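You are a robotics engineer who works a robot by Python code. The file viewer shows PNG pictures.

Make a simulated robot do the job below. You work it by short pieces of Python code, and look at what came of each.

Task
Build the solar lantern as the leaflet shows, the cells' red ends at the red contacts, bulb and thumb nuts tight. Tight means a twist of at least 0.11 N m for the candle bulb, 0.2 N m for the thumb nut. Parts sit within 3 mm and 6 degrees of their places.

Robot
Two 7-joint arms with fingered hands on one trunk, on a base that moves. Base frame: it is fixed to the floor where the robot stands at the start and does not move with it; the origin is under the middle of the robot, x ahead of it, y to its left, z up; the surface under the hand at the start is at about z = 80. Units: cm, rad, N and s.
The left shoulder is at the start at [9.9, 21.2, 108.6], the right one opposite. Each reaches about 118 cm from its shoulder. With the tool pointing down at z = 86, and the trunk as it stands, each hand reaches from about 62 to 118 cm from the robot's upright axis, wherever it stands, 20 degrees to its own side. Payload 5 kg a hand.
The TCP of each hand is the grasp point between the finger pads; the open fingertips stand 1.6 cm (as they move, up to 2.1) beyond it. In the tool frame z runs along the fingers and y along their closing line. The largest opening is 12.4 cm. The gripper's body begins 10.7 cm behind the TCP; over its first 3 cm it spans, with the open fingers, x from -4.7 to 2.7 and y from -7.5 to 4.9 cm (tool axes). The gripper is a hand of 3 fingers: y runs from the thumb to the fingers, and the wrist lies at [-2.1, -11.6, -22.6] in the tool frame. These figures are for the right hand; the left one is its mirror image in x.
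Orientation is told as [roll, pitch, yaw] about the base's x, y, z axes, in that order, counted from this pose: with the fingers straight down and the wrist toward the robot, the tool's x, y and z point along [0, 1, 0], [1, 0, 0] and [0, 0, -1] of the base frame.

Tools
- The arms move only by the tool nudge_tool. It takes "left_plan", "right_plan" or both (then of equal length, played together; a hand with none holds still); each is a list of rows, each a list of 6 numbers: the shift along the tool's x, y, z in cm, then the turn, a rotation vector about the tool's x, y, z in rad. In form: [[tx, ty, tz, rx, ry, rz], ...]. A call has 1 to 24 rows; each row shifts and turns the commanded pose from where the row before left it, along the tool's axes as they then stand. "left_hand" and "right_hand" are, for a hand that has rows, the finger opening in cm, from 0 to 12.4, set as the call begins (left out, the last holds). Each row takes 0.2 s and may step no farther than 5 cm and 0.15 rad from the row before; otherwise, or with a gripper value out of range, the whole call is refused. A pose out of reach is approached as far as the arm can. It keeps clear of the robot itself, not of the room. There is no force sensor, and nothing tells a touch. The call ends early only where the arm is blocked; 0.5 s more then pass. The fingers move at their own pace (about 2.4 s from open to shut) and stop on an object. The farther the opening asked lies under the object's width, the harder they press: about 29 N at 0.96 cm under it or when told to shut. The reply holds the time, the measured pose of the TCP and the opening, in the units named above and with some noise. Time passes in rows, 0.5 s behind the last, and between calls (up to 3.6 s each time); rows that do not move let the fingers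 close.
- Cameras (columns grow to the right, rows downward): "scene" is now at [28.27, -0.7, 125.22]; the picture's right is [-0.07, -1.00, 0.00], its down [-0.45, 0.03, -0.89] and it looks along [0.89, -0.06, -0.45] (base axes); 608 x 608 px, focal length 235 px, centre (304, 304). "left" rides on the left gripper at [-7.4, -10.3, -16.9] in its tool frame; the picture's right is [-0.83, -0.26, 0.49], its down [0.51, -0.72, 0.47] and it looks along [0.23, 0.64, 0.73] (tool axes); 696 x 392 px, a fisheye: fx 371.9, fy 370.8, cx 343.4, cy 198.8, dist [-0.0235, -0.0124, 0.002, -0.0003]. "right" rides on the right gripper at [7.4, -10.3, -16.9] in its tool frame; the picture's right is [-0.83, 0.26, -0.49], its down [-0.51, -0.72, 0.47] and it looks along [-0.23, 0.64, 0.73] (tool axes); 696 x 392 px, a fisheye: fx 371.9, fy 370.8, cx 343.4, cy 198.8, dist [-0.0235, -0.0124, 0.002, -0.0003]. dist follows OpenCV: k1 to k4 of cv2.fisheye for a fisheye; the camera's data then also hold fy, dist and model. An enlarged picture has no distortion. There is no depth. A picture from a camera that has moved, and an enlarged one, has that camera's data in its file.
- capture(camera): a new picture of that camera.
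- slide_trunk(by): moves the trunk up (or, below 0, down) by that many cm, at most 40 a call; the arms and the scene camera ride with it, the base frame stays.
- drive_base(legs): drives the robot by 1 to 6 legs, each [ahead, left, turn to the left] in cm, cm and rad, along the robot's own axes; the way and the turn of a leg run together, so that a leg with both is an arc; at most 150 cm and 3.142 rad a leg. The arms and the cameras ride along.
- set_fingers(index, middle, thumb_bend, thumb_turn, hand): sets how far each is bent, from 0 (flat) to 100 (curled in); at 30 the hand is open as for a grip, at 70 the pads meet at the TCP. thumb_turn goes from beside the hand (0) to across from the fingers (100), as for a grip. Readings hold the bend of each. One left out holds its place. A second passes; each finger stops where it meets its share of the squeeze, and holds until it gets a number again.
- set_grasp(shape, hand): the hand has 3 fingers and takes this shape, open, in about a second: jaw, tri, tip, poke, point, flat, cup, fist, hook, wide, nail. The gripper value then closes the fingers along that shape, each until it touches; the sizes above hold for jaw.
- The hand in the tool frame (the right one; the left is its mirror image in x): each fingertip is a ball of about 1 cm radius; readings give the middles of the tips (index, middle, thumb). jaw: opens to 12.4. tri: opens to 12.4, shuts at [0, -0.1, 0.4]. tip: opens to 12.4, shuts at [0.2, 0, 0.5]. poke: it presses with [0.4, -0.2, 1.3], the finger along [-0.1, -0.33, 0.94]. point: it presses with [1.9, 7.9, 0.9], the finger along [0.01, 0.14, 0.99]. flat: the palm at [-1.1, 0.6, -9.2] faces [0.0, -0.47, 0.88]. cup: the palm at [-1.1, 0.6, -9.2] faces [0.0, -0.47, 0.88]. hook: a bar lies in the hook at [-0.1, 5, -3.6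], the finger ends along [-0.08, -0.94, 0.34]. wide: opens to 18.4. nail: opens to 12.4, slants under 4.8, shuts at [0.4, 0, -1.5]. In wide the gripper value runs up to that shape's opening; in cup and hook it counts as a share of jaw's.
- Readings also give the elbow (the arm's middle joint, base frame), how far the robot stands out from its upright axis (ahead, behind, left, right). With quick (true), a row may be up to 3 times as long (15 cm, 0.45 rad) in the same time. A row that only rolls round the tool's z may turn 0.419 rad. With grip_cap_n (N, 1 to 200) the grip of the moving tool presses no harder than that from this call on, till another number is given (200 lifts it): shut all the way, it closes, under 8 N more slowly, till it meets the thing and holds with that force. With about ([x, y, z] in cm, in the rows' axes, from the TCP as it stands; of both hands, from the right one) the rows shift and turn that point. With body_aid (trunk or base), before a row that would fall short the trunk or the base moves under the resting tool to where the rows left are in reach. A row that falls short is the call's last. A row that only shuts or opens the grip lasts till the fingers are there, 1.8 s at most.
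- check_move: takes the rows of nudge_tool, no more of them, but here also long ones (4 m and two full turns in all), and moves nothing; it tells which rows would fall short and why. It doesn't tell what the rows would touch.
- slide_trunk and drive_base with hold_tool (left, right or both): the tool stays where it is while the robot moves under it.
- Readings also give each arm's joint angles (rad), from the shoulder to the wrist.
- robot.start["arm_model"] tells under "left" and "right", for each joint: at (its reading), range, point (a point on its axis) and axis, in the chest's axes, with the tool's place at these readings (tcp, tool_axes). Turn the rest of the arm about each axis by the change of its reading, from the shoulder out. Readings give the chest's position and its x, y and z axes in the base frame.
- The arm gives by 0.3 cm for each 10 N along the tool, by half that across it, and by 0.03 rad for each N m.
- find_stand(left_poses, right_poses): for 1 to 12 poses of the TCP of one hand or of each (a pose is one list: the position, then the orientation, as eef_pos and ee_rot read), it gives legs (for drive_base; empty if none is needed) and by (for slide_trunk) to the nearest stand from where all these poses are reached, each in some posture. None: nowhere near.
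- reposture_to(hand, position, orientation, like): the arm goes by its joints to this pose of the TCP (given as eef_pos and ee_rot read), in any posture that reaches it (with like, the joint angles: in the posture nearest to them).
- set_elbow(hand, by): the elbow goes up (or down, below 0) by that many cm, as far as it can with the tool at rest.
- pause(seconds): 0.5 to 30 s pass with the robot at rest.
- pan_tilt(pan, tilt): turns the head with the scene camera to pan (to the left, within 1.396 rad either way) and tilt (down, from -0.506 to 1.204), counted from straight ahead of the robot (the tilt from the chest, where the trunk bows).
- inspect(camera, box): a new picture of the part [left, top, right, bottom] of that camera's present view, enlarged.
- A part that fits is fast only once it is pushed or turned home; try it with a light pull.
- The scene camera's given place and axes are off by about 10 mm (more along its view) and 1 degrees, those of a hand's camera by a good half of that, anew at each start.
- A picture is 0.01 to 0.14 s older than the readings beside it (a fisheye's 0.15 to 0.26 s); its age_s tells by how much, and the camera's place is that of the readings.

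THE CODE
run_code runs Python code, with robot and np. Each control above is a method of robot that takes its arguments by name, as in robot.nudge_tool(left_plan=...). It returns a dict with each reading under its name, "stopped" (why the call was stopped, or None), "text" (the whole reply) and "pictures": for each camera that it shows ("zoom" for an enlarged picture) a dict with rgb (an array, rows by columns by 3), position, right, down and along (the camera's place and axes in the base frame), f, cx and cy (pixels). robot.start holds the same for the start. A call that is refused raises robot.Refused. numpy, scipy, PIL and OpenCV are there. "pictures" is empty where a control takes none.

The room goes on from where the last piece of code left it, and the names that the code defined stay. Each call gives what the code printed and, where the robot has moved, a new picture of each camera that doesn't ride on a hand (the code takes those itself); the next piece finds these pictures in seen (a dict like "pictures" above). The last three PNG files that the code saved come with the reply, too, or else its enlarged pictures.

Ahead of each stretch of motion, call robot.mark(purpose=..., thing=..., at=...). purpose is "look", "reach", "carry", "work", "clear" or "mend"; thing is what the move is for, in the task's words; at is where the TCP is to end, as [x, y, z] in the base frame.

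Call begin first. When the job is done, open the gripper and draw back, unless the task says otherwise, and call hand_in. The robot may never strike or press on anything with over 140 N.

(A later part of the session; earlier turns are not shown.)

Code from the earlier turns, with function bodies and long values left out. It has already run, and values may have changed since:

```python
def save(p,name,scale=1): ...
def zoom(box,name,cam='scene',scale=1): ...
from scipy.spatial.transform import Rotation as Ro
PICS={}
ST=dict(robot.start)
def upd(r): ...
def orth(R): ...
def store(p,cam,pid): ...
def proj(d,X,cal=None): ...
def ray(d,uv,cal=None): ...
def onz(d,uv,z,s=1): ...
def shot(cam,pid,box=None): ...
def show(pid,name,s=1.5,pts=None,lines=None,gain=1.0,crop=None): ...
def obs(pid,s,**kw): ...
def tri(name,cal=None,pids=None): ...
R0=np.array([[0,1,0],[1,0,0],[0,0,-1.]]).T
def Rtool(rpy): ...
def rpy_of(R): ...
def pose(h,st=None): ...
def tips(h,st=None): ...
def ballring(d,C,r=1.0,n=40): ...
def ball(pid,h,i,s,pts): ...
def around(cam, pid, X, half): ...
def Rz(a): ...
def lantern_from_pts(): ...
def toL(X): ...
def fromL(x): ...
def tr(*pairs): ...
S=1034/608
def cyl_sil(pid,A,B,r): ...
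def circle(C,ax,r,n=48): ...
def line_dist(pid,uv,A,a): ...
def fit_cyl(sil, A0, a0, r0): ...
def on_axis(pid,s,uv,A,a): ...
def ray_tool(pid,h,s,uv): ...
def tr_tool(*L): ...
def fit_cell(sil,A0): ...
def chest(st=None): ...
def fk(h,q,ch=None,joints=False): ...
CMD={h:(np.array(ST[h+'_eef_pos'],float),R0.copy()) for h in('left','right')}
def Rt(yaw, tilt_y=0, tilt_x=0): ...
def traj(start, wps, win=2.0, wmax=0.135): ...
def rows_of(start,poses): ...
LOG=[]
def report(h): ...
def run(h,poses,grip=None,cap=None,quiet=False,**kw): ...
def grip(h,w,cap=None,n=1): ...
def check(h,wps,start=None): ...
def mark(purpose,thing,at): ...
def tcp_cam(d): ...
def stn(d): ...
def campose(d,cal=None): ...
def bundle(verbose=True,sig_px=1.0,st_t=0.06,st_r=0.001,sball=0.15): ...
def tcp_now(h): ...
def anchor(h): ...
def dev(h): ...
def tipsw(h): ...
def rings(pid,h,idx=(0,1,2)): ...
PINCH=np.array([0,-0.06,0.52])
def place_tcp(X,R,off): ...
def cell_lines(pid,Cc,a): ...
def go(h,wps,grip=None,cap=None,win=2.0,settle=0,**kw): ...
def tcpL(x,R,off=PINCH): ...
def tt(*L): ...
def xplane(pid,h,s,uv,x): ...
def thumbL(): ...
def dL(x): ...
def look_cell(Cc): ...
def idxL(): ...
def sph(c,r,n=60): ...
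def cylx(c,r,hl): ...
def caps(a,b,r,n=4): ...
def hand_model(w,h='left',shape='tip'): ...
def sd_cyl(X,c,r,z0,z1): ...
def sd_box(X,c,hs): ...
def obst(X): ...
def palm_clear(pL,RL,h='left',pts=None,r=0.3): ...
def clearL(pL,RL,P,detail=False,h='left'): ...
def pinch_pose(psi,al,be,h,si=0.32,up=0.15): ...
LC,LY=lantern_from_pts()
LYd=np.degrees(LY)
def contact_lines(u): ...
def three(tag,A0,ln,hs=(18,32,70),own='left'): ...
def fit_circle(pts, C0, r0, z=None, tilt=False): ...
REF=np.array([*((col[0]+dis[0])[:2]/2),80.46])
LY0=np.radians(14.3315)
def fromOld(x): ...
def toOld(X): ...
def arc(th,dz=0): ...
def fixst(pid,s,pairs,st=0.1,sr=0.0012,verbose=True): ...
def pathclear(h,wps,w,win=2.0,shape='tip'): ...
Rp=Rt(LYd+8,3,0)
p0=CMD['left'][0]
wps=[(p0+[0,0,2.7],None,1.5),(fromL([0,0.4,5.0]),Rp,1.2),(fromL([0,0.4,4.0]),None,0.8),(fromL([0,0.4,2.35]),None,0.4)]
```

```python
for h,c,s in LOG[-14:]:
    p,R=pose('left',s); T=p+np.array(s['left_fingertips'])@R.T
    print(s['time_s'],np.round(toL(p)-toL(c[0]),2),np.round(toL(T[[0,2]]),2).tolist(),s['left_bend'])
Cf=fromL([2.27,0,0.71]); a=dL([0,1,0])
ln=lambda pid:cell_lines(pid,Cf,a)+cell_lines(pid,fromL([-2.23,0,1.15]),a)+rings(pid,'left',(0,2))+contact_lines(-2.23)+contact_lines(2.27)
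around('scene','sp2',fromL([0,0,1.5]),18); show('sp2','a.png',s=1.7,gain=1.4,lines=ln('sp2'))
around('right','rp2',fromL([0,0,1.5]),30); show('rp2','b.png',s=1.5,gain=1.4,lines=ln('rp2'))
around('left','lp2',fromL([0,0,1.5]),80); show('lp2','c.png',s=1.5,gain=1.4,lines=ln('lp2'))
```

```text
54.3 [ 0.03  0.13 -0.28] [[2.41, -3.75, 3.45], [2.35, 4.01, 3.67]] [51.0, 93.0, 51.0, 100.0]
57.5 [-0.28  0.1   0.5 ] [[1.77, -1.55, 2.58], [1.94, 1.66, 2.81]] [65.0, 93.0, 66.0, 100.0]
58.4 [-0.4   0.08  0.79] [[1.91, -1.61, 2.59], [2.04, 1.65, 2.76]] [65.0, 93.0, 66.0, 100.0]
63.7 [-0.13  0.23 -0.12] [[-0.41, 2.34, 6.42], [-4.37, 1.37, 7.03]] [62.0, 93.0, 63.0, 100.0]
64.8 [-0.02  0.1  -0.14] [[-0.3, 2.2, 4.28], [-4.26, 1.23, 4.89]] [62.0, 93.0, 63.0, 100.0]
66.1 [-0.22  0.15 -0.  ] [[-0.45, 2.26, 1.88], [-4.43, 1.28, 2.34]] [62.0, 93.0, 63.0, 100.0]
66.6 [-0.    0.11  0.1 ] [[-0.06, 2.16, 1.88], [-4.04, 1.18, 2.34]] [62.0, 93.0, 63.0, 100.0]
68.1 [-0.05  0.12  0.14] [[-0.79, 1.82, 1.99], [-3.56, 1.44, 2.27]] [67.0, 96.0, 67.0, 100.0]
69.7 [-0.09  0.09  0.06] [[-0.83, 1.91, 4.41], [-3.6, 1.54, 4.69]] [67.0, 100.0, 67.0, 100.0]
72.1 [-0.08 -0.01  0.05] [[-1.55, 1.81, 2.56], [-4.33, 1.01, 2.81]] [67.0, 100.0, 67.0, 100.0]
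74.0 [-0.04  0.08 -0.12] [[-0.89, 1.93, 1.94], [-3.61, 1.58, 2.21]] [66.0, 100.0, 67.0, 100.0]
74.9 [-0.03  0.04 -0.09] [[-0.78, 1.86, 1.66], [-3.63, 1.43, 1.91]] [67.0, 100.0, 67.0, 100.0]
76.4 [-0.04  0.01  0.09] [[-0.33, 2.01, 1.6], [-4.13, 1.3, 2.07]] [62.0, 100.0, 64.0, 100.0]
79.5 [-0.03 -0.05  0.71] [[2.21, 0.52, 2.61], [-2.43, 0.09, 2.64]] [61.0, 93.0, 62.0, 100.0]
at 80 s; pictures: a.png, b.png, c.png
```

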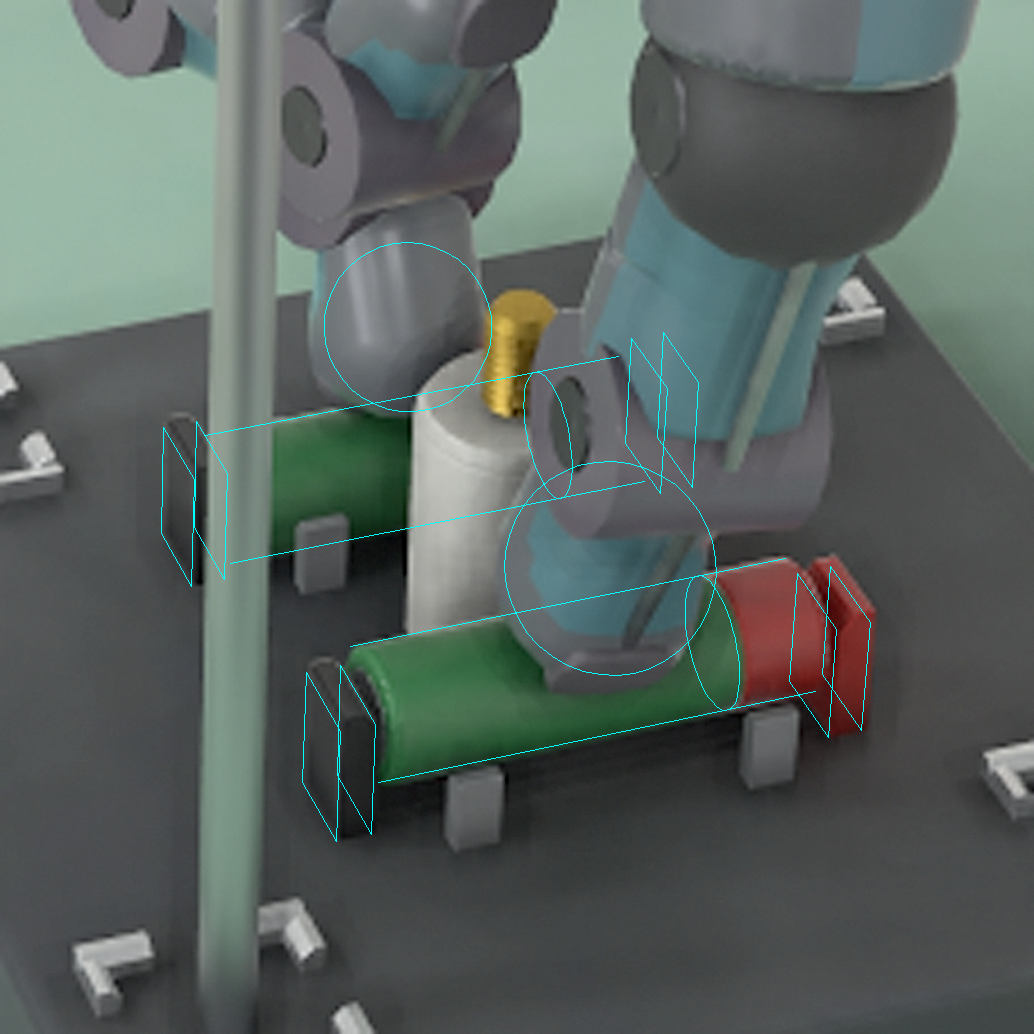

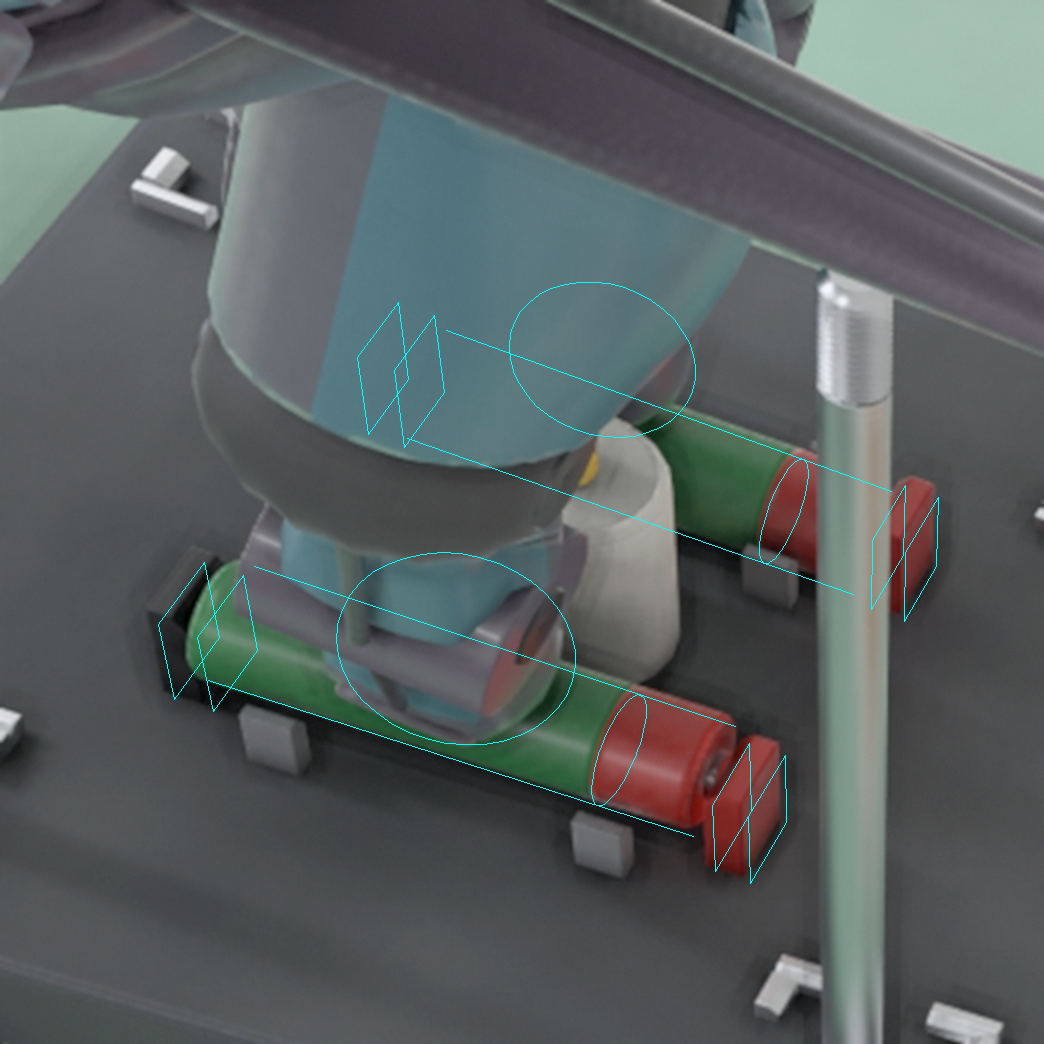

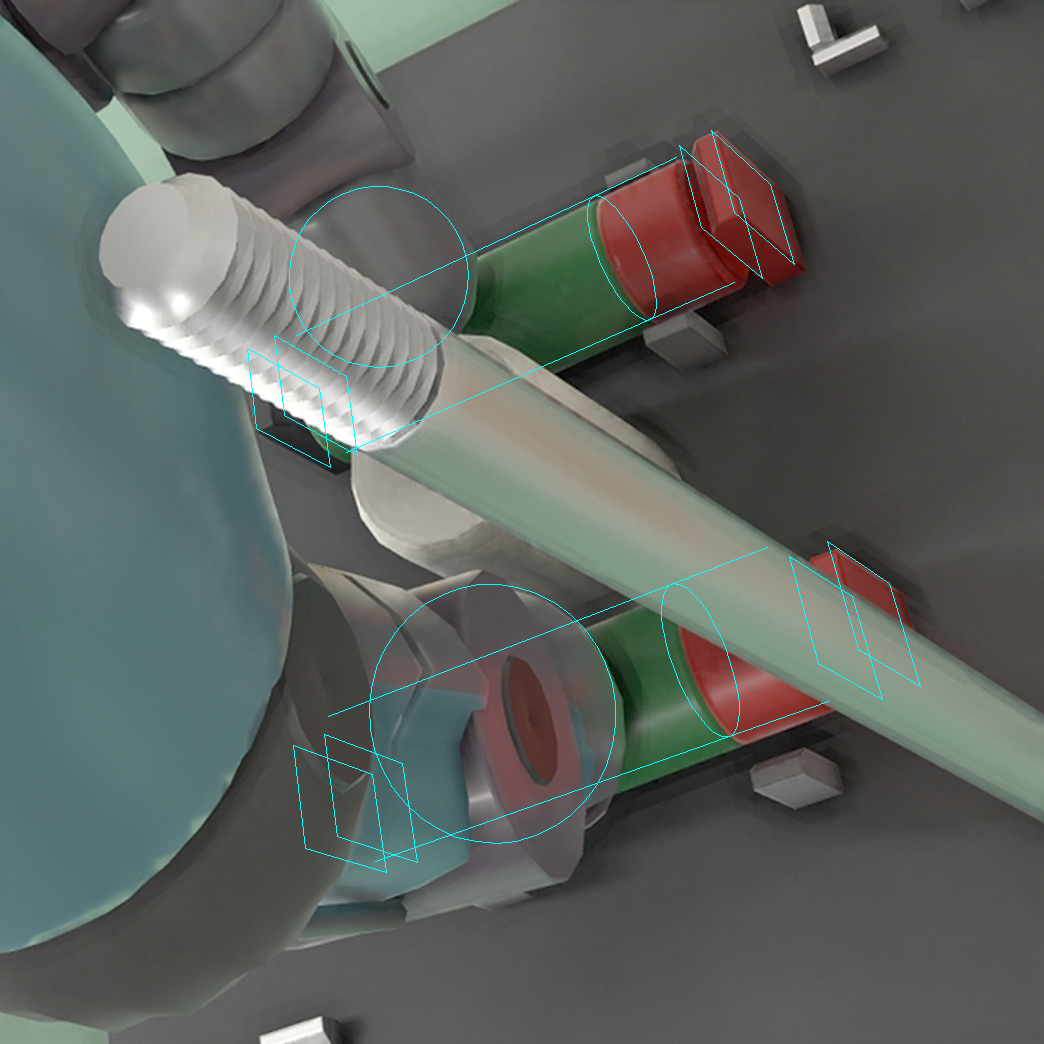

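```python
th=np.array(ST['left_fingertips'][2]); ix=np.array(ST['left_fingertips'][0]); print(th,ix)
P=hand_model(2.55)
for psi in(6,8,10,12):
  for tx in(-6,-9):
   for ty in (3,5):
    R=Rt(LYd+psi,ty,tx); p=place_tcp(fromL([-2.35,0.05,2.2]),R,th)
    d=clearL(toOld(p),Rz(LY0).T@R,P,True)
    print(psi,tx,ty,np.round(toL(p),2),np.round(toL(p+R@ix),2),{k:v[0] for k,v in d.items()})
```

```text
[ 0.05 -2.42  0.42] [-0.16  2.24  0.44]
6 -6 3 [0.01 0.21 2.87] [2.29 0.3  2.66] {'itip': 0.26, 'idist': 0.4, 'iprox': 1.47, 'ttip': 0.06, 'tdist': 0.18, 'tbase': 1.13, 'mid': 1.7, 'palm': 0.86}
6 -6 5 [0.01 0.19 2.86] [2.29 0.29 2.65] {'itip': 0.26, 'idist': 0.4, 'iprox': 1.46, 'ttip': 0.06, 'tdist': 0.18, 'tbase': 0.78, 'mid': 1.7, 'palm': 0.62}
6 -9 3 [-0.03  0.2   2.99] [2.26 0.29 2.9 ] {'itip': 0.24, 'idist': 0.37, 'iprox': 1.57, 'ttip': 0.07, 'tdist': 0.17, 'tbase': 1.08, 'mid': 1.82, 'palm': 0.86}
6 -9 5 [-0.03  0.17  2.99] [2.26 0.26 2.89] {'itip': 0.24, 'idist': 0.37, 'iprox': 1.56, 'ttip': 0.07, 'tdist': 0.17, 'tbase': 0.67, 'mid': 1.82, 'palm': 0.62}
8 -6 3 [0.   0.29 2.87] [2.27 0.46 2.66] {'itip': 0.28, 'idist': 0.39, 'iprox': 1.48, 'ttip': 0.06, 'tdist': 0.19, 'tbase': 1.04, 'mid': 1.7, 'palm': 0.94}
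8 -6 5 [0.   0.27 2.86] [2.28 0.45 2.65] {'itip': 0.28, 'idist': 0.4, 'iprox': 1.47, 'ttip': 0.06, 'tdist': 0.2, 'tbase': 0.69, 'mid': 1.7, 'palm': 0.5}
8 -9 3 [-0.04  0.28  2.99] [2.25 0.45 2.9 ] {'itip': 0.25, 'idist': 0.37, 'iprox': 1.58, 'ttip': 0.06, 'tdist': 0.19, 'tbase': 0.98, 'mid': 1.82, 'palm': 0.94}
8 -9 5 [-0.03  0.26  2.99] [2.25 0.42 2.89] {'itip': 0.25, 'idist': 0.37, 'iprox': 1.57, 'ttip': 0.06, 'tdist': 0.19, 'tbase': 0.58, 'mid': 1.82, 'palm': 0.5}
10 -6 3 [-0.01  0.38  2.87] [2.26 0.62 2.66] {'itip': 0.3, 'idist': 0.4, 'iprox': 1.49, 'ttip': 0.06, 'tdist': 0.19, 'tbase': 0.96, 'mid': 1.71, 'palm': 0.82}
10 -6 5 [-0.    0.35  2.86] [2.26 0.61 2.65] {'itip': 0.3, 'idist': 0.4, 'iprox': 1.48, 'ttip': 0.06, 'tdist': 0.19, 'tbase': 0.63, 'mid': 1.7, 'palm': 0.38}
10 -9 3 [-0.04  0.36  2.99] [2.23 0.61 2.9 ] {'itip': 0.27, 'idist': 0.38, 'iprox': 1.59, 'ttip': 0.06, 'tdist': 0.2, 'tbase': 0.9, 'mid': 1.83, 'palm': 0.82}
10 -9 5 [-0.04  0.34  2.99] [2.23 0.58 2.89] {'itip': 0.27, 'idist': 0.38, 'iprox': 1.57, 'ttip': 0.06, 'tdist': 0.2, 'tbase': 0.52, 'mid': 1.82, 'palm': 0.38}
12 -6 3 [-0.02  0.46  2.87] [2.23 0.78 2.66] {'itip': 0.32, 'idist': 0.41, 'iprox': 1.5, 'ttip': 0.06, 'tdist': 0.17, 'tbase': 0.9, 'mid': 1.67, 'palm': 0.69}
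12 -6 5 [-0.02  0.44  2.86] [2.24 0.77 2.65] {'itip': 0.32, 'idist': 0.41, 'iprox': 1.49, 'ttip': 0.06, 'tdist': 0.17, 'tbase': 0.55, 'mid': 1.7, 'palm': 0.26}
12 -9 3 [-0.06  0.44  2.99] [2.21 0.77 2.9 ] {'itip': 0.3, 'idist': 0.39, 'iprox': 1.6, 'ttip': 0.07, 'tdist': 0.19, 'tbase': 0.78, 'mid': 1.83, 'palm': 0.69}
12 -9 5 [-0.05  0.42  2.99] [2.21 0.74 2.89] {'itip': 0.3, 'idist': 0.39, 'iprox': 1.58, 'ttip': 0.07, 'tdist': 0.19, 'tbase': 0.43, 'mid': 1.82, 'palm': 0.26}
at 80 s; pictures: none, as the robot has not moved
```

```python
R=Rt(LYd+8,3,-9); p=place_tcp(fromL([-2.30,0.05,1.55]),R,th)
mark('work','cell',p)
go('left',[(p,R,0.3,0.06)],win=1.0,settle=2)
dev('left')
ln=lambda pid:cell_lines(pid,Cf,a)+cell_lines(pid,fromL([-2.23,0,0.74]),a)
three('p3',fromL([-1,0,1.0]),ln)
print(toL(tipsw('left')))
```

```text
left t 80.9 pos [ 81.65 -10.53  84.94] err [-0.306 -0.273  0.598] rot err(deg) [-0.368  0.462 -0.269] w 2.53 stopped None
  dev left [ 81.575 -10.39   84.929] off [-0.381 -0.133  0.587] [-0.396  0.397 -0.144]
[[ 1.947  0.397  2.73 ]
 [-1.842  1.107  8.539]
 [-2.788  0.007  2.145]]
at 81 s; pictures: scene, a.png, b.png, c.png
```

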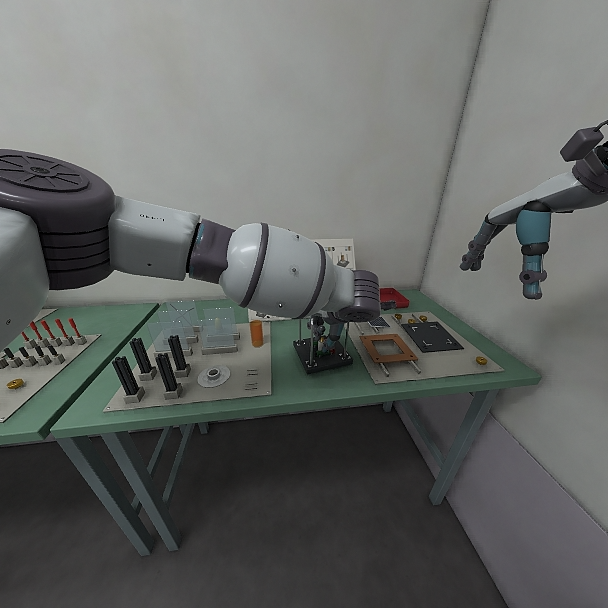

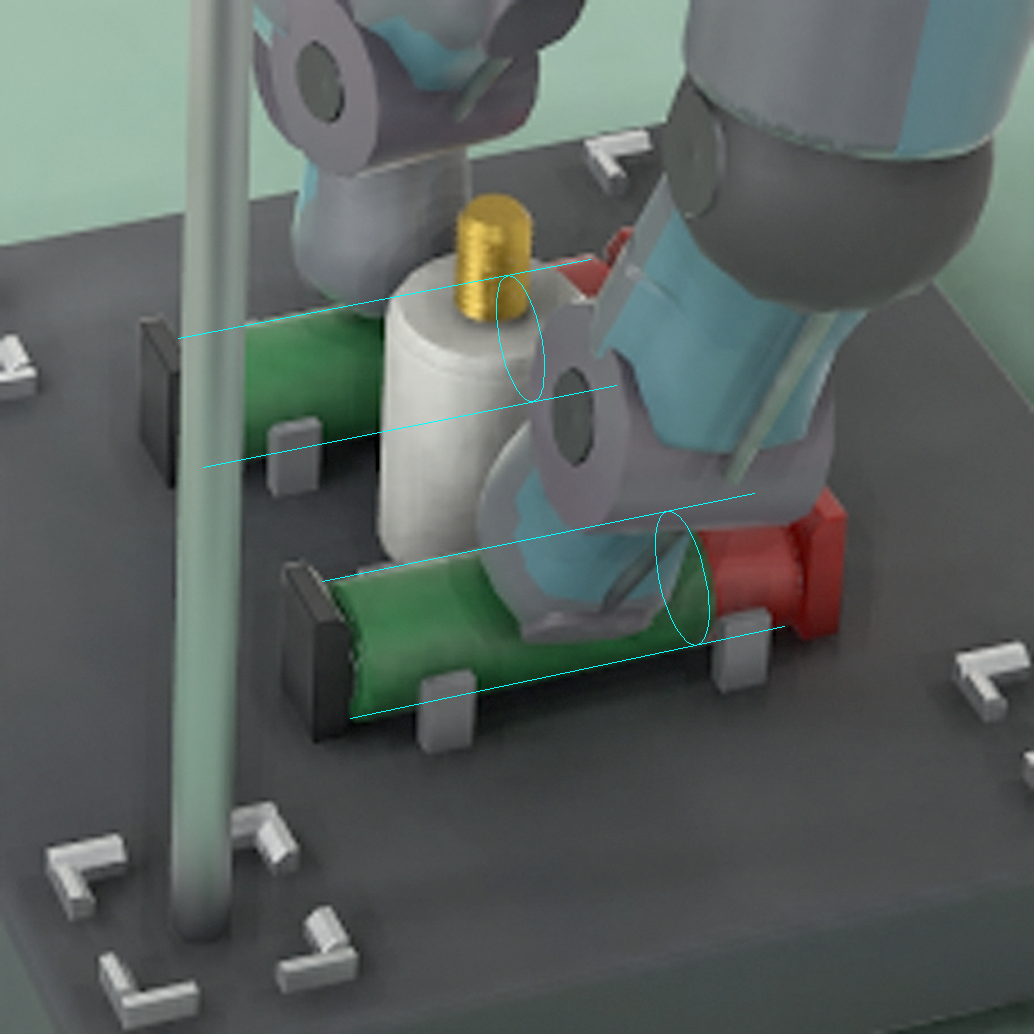

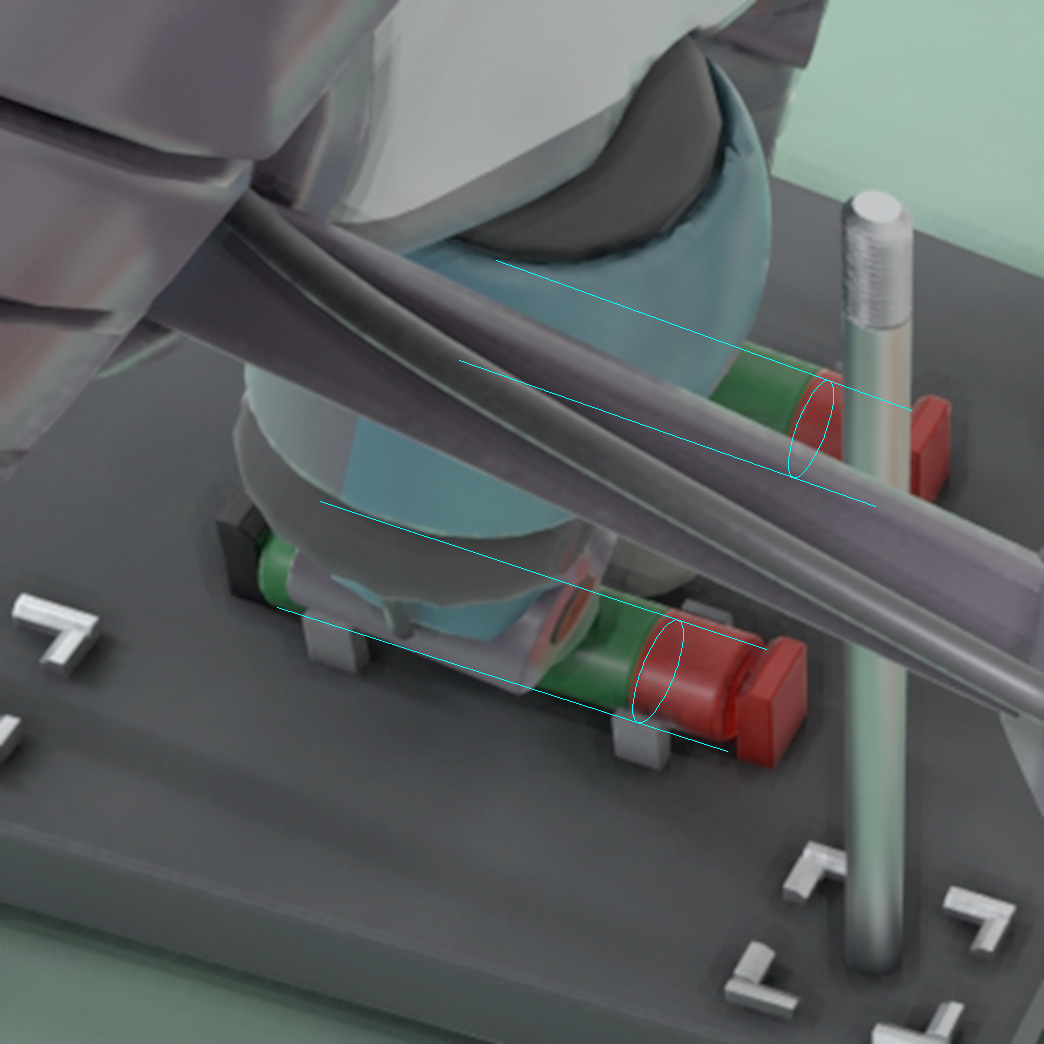

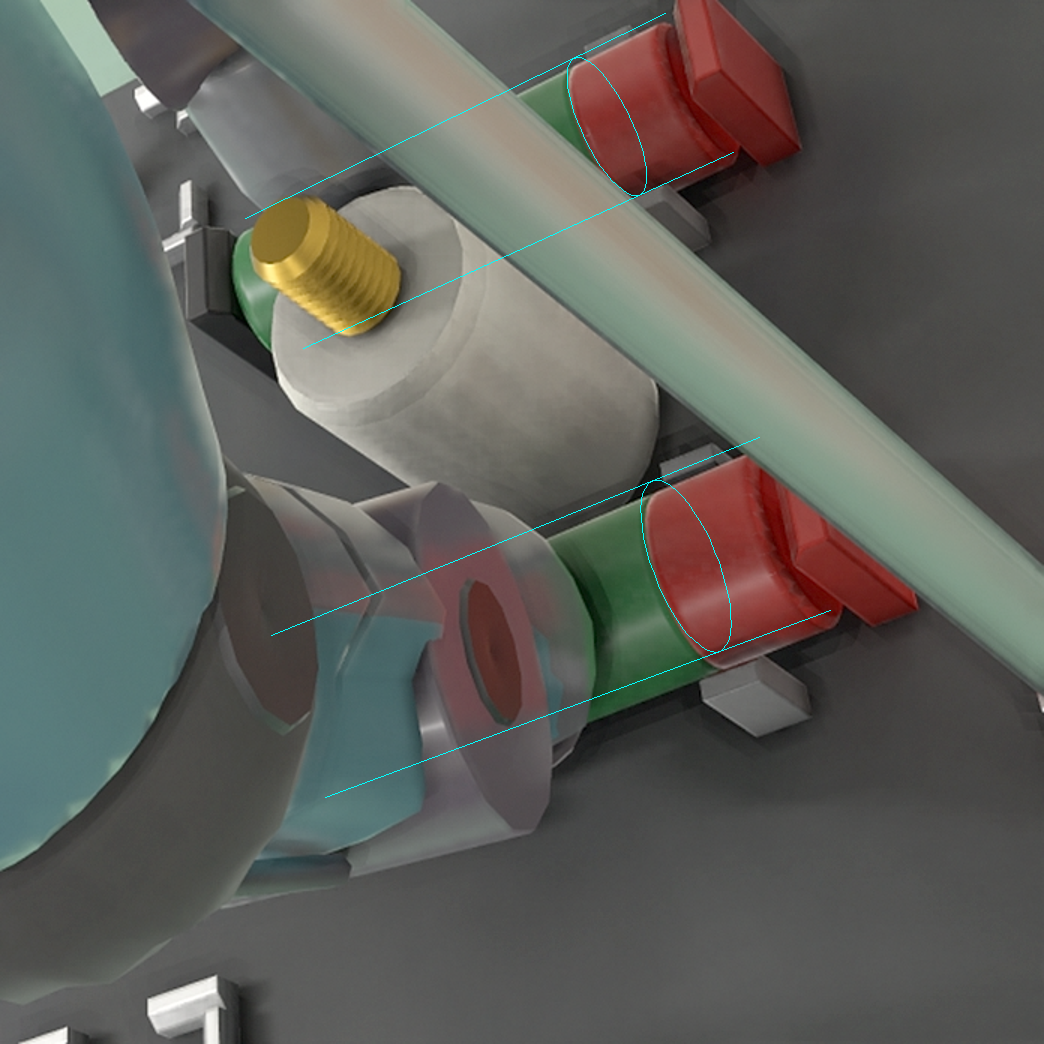

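```python
print(REF)
RC=np.array([74.57,18.665,80.61])
around('scene','sr1',RC+[0,0,0.5],24)
show('sr1','a.png',s=1.7,gain=1.2,lines=[circle(RC,[0,0,1],4.0),circle(RC+[0,0,1.11],[0,0,1],1.5),circle(RC+[0,0,1.11],[0,0,1],1.16)])
around('scene','sr2',[86,18,84],70); show('sr2','b.png',s=1.7,gain=1.2)
res=[]
for psi in range(-100,25,5):
  for ty in (-12,-8,-4,0,4,8,12):
    RL=Rt(psi,ty,0); p=np.array([0.03,-0.02,2.95])-RL@PINCH
    res.append((min(palm_clear(p,RL),palm_clear(p+[0,0,1.5],RL)),psi,ty))
res.sort(reverse=True)
for c,psi,ty in res[:14]:
    RL=Rt(psi,ty,0); p=np.array([0.03,-0.02,2.95])-RL@PINCH
    d=clearL(p,RL,hand_model(3.6),True); print(round(c,2),psi,ty,{k:v[0] for k,v in d.items() if v[1]=='rod'})
```

```text
[74.577 18.662 80.46 ]
1.31 -30 12 {'iprox': 1.22, 'tbase': 1.82, 'mid': 1.4, 'palm': 1.31}
1.26 -35 12 {'iprox': 1.31, 'tbase': 2.0, 'mid': 1.47, 'palm': 1.26}
1.17 -25 8 {'iprox': 1.11, 'tbase': 2.23, 'mid': 1.81, 'palm': 1.17}
1.15 -40 12 {'iprox': 1.51, 'tbase': 1.68, 'mid': 1.56, 'palm': 1.15}
1.12 -25 12 {'iprox': 1.09, 'tbase': 1.43, 'mid': 1.38, 'palm': 1.12}
1.11 -20 8 {'iprox': 0.94, 'tbase': 1.85, 'mid': 2.09, 'palm': 1.11}
1.1 -30 8 {'iprox': 1.25, 'tbase': 1.9, 'mid': 1.62, 'palm': 1.1}
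1.04 -35 8 {'iprox': 1.3, 'tbase': 1.59, 'mid': 1.55, 'palm': 1.04}
1.04 -45 12 {'iprox': 1.57, 'tbase': 1.28, 'mid': 1.74, 'palm': 1.04}
0.98 -40 8 {'iprox': 1.45, 'tbase': 1.25, 'mid': 1.56, 'palm': 0.98}
0.96 -20 4 {'iprox': 1.09, 'tbase': 2.07, 'palm': 0.96}
0.92 -25 4 {'iprox': 1.11, 'tbase': 1.75, 'palm': 0.92}
0.91 -45 8 {'iprox': 1.53, 'tbase': 1.03, 'mid': 1.57, 'palm': 0.91}
0.91 -50 12 {'iprox': 1.76, 'tbase': 1.0, 'mid': 1.86, 'palm': 0.91}
at 81 s; pictures: a.png, b.png
```

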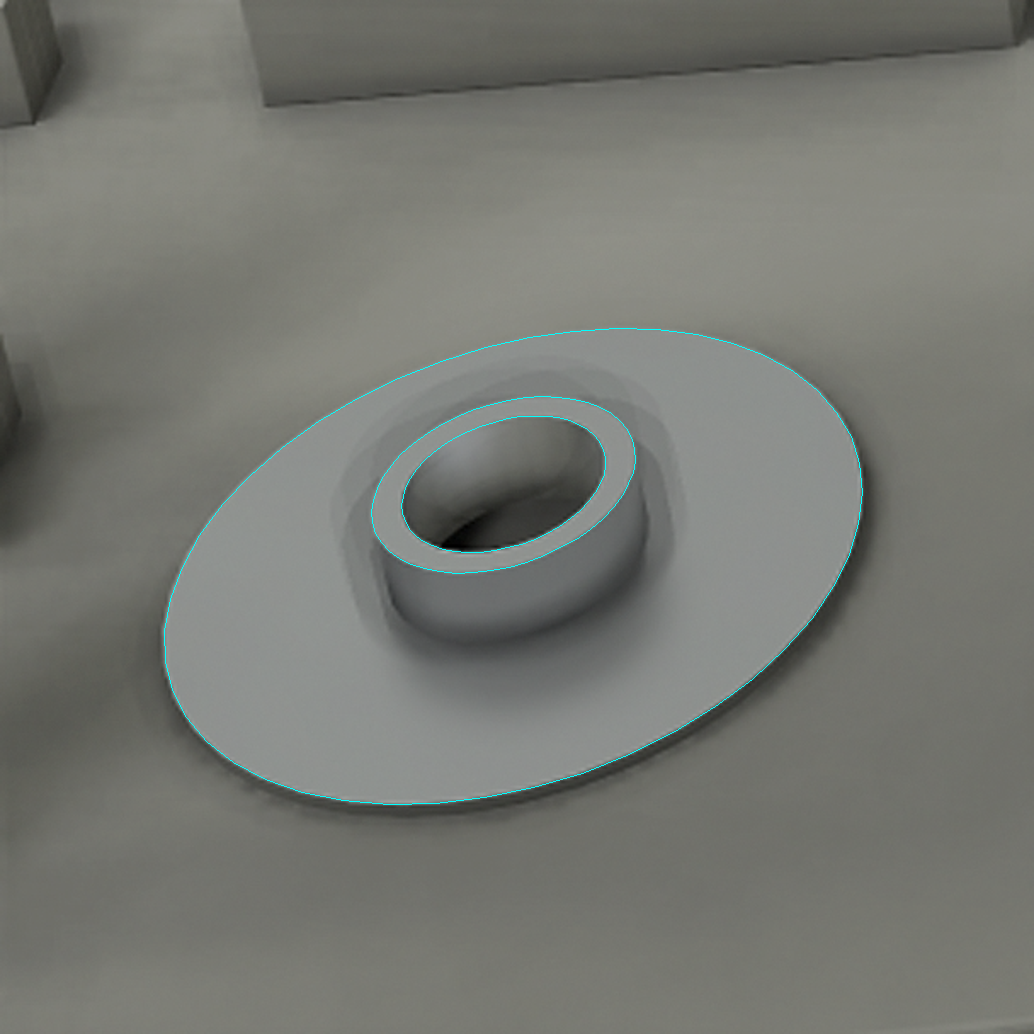

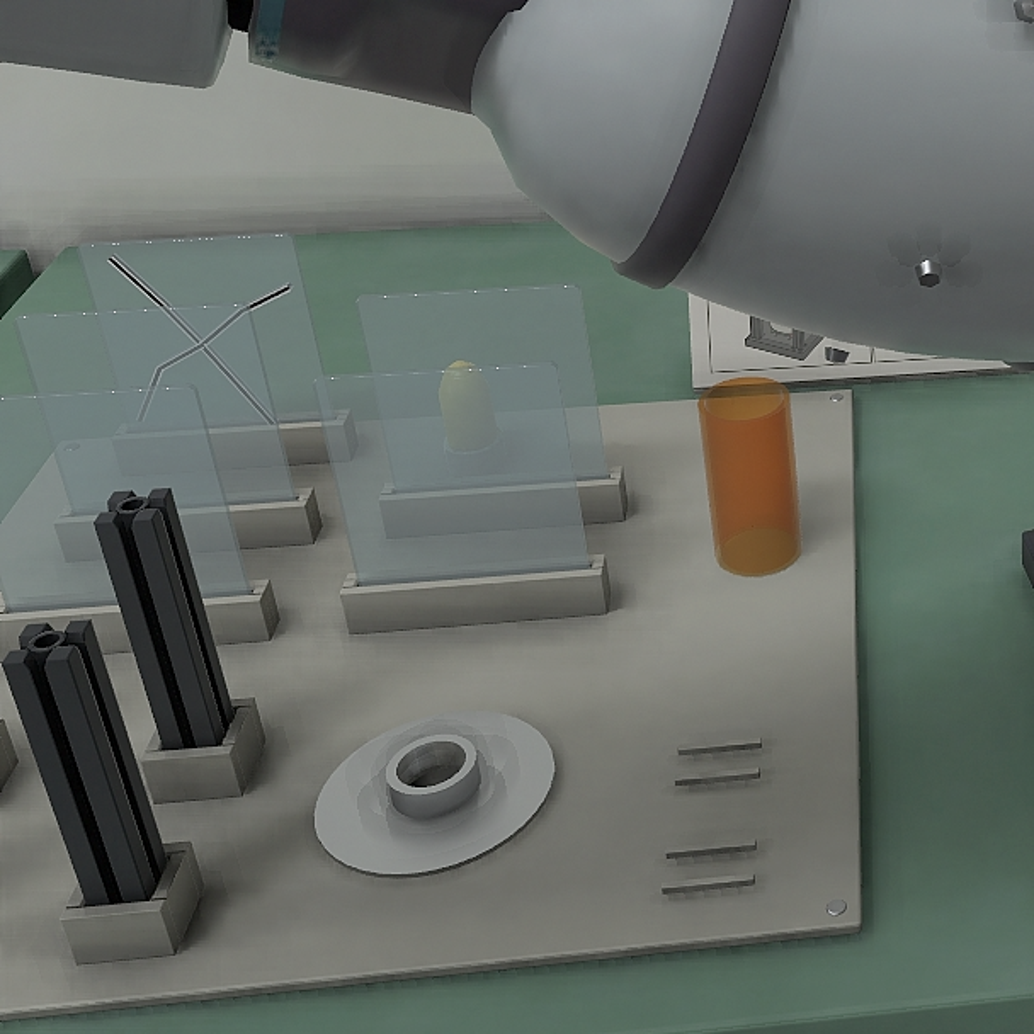

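```python
print([k for k in PICS])
show('l0posts','a.png',s=1.5,gain=1.5); show('s0posts','b.png',s=1.7,gain=1.5)
print(PICS['l0posts']['rgb'].shape,PICS['s0posts']['rgb'].shape)
```

```text
['s0b', 'l0b', 'r0b', 's0r', 's0l', 'l0f', 'r0f', 's0rf', 's0lf', 'l0c', 'r0c', '_tmp_scene', 's0c', '_tmp_left', 'l0d', '_tmp_right', 'r0d', 's0e', 'l0e', 's0', 's0rh', 's0w', 'r0', 'l0refl', 'l0bulb', 'l0posts', 'l0panes', 's0refl', 's0bulb', 's0posts', 's0panes', 's0sl', 'r0bulb', 'r0sl', 'l1', 's1h', '_t', 'l1a', 'l1b', 'l1f', '_tleft', 's2', 'l2', 's3', 'l3', 's4', 'l4', 'r4', 's5', 'r5', 'l5', 'l5w', 'l5a', 'l5b', 'l5c', 'l5d', 's6', 'r6', 'l6', 's7', 'r7', 's8', 'r8', 's8h', 'r8h', 'l8h', 's5x', 'r5x', 'l5x', 's9', 'r9', 's10', 'r10', 'l10', 's11', 'r11', 'l11', 's12', 'r12', 'l12', 's13', 'r13', 'l13', 's14', 'r14', 'l14', 's15', 's16', 'r16', 'l16', 's17', 'r17', 'l17', 's18', 'r18', 'l18', 's19', 'r19', 'l19', 's20', 'r20', 'l20', 's21', 'r21', 'l21', 's22', 'r22', 'l22', 's23', 'r23', 'l23', 'sp0', 'rp0', 'lp0', 'sp1', 'rp1', 'lp1', 'sp2', 'rp2', 'lp2', 'sp3', 'rp3', 'lp3', 'sr1', 'sr2']
(696, 696, 3) (608, 608, 3)
at 81 s; pictures: a.png, b.png
```

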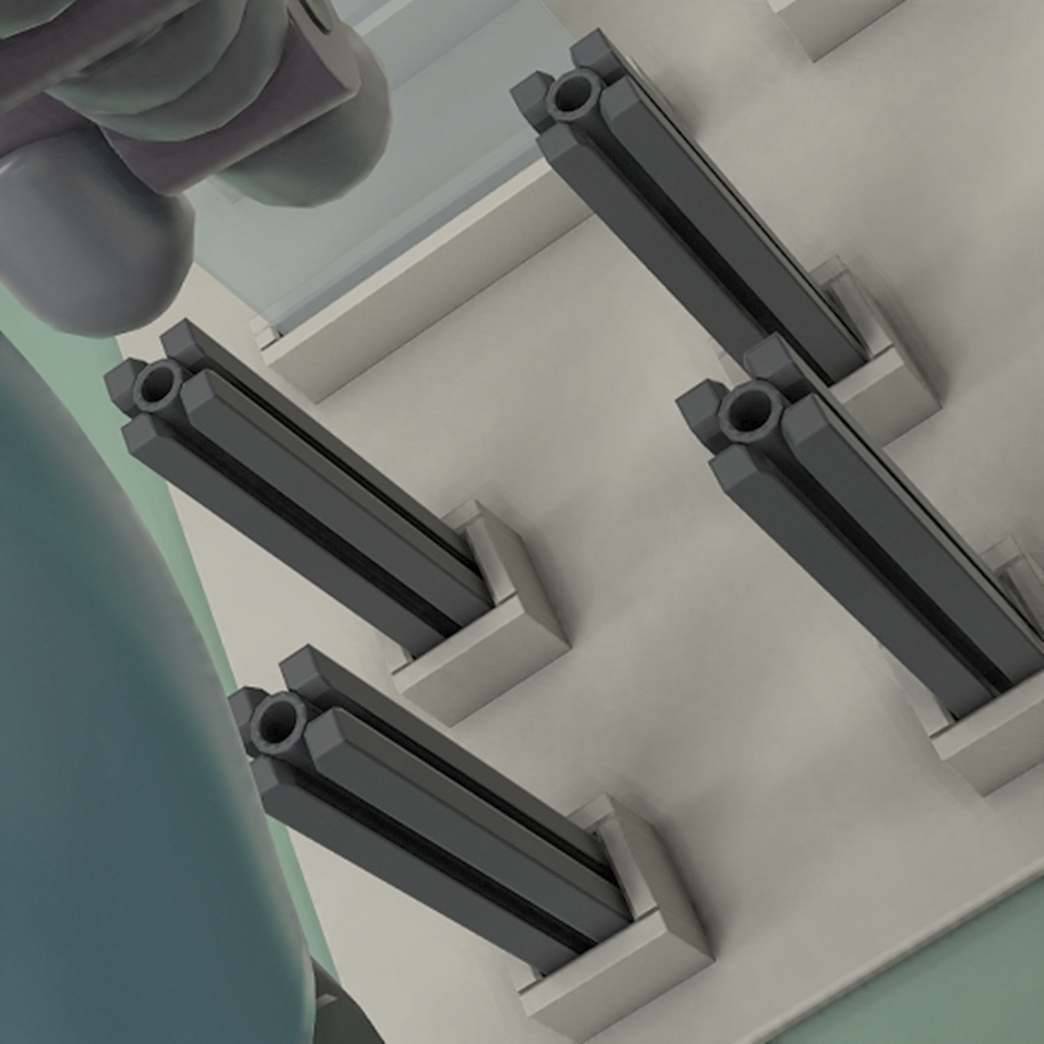

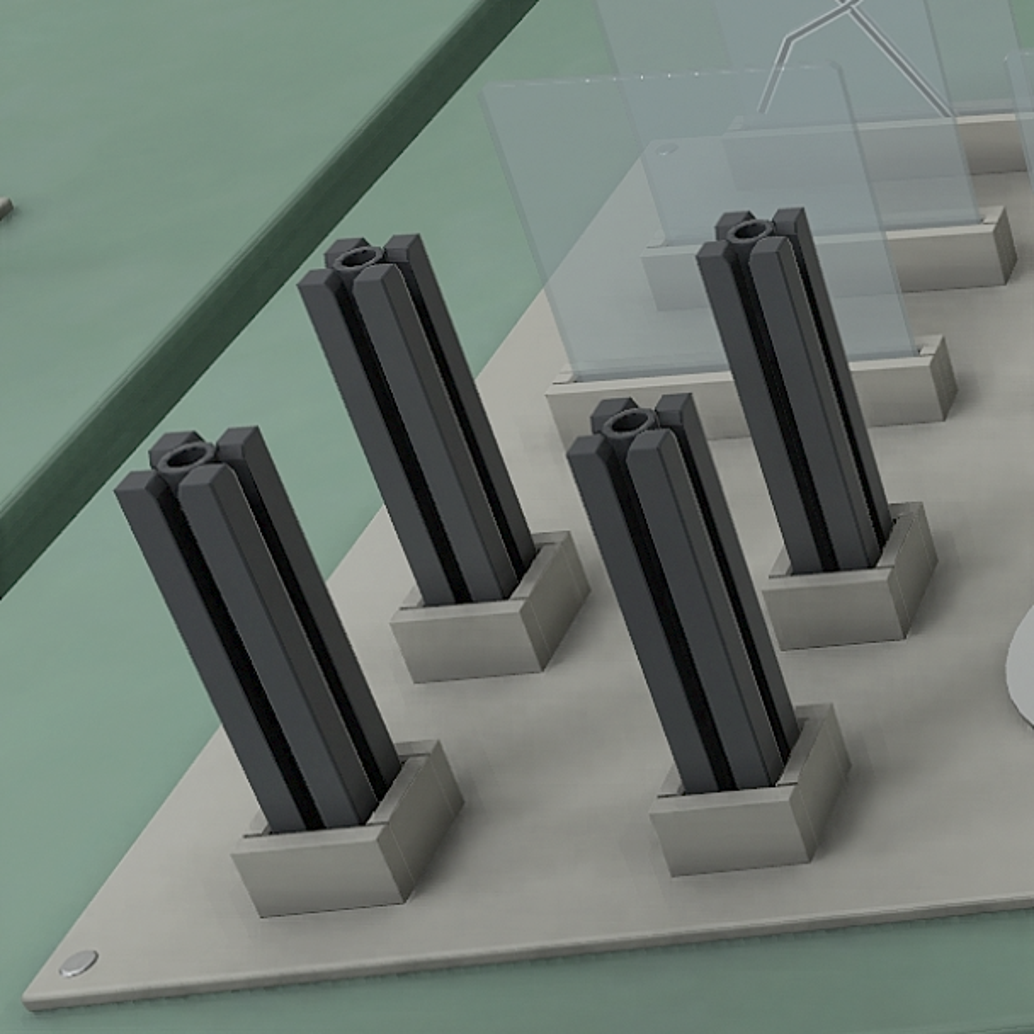

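```python
POST={}
for k,l,s_ in(('FL',(158,386),(359,259)),('FR',(574,96),(750,231)),('NL',(279,722),(186,458)),('NR',(751,411),(629,422))):
    X,e=tr(('l0posts',1.5,l),('s0posts',S,s_)); POST[k]=X; print(k,X,e)
show('l0panes','a.png',s=1.5,gain=1.0); show('s0panes','b.png',s=1.7,gain=1.0)
around('scene','spn',[88,27,85],52); show('spn','c.png',s=1.7,gain=1.0)
```

```text
FL [75.579 35.618 91.857] [0.006 0.006]
FR [76.107 27.067 91.922] [0.009 0.009]
NL [68.54  35.108 91.889] [0.01 0.01]
NR [69.097 26.566 91.949] [0. 0.]
at 81 s; pictures: a.png, b.png, c.png
```

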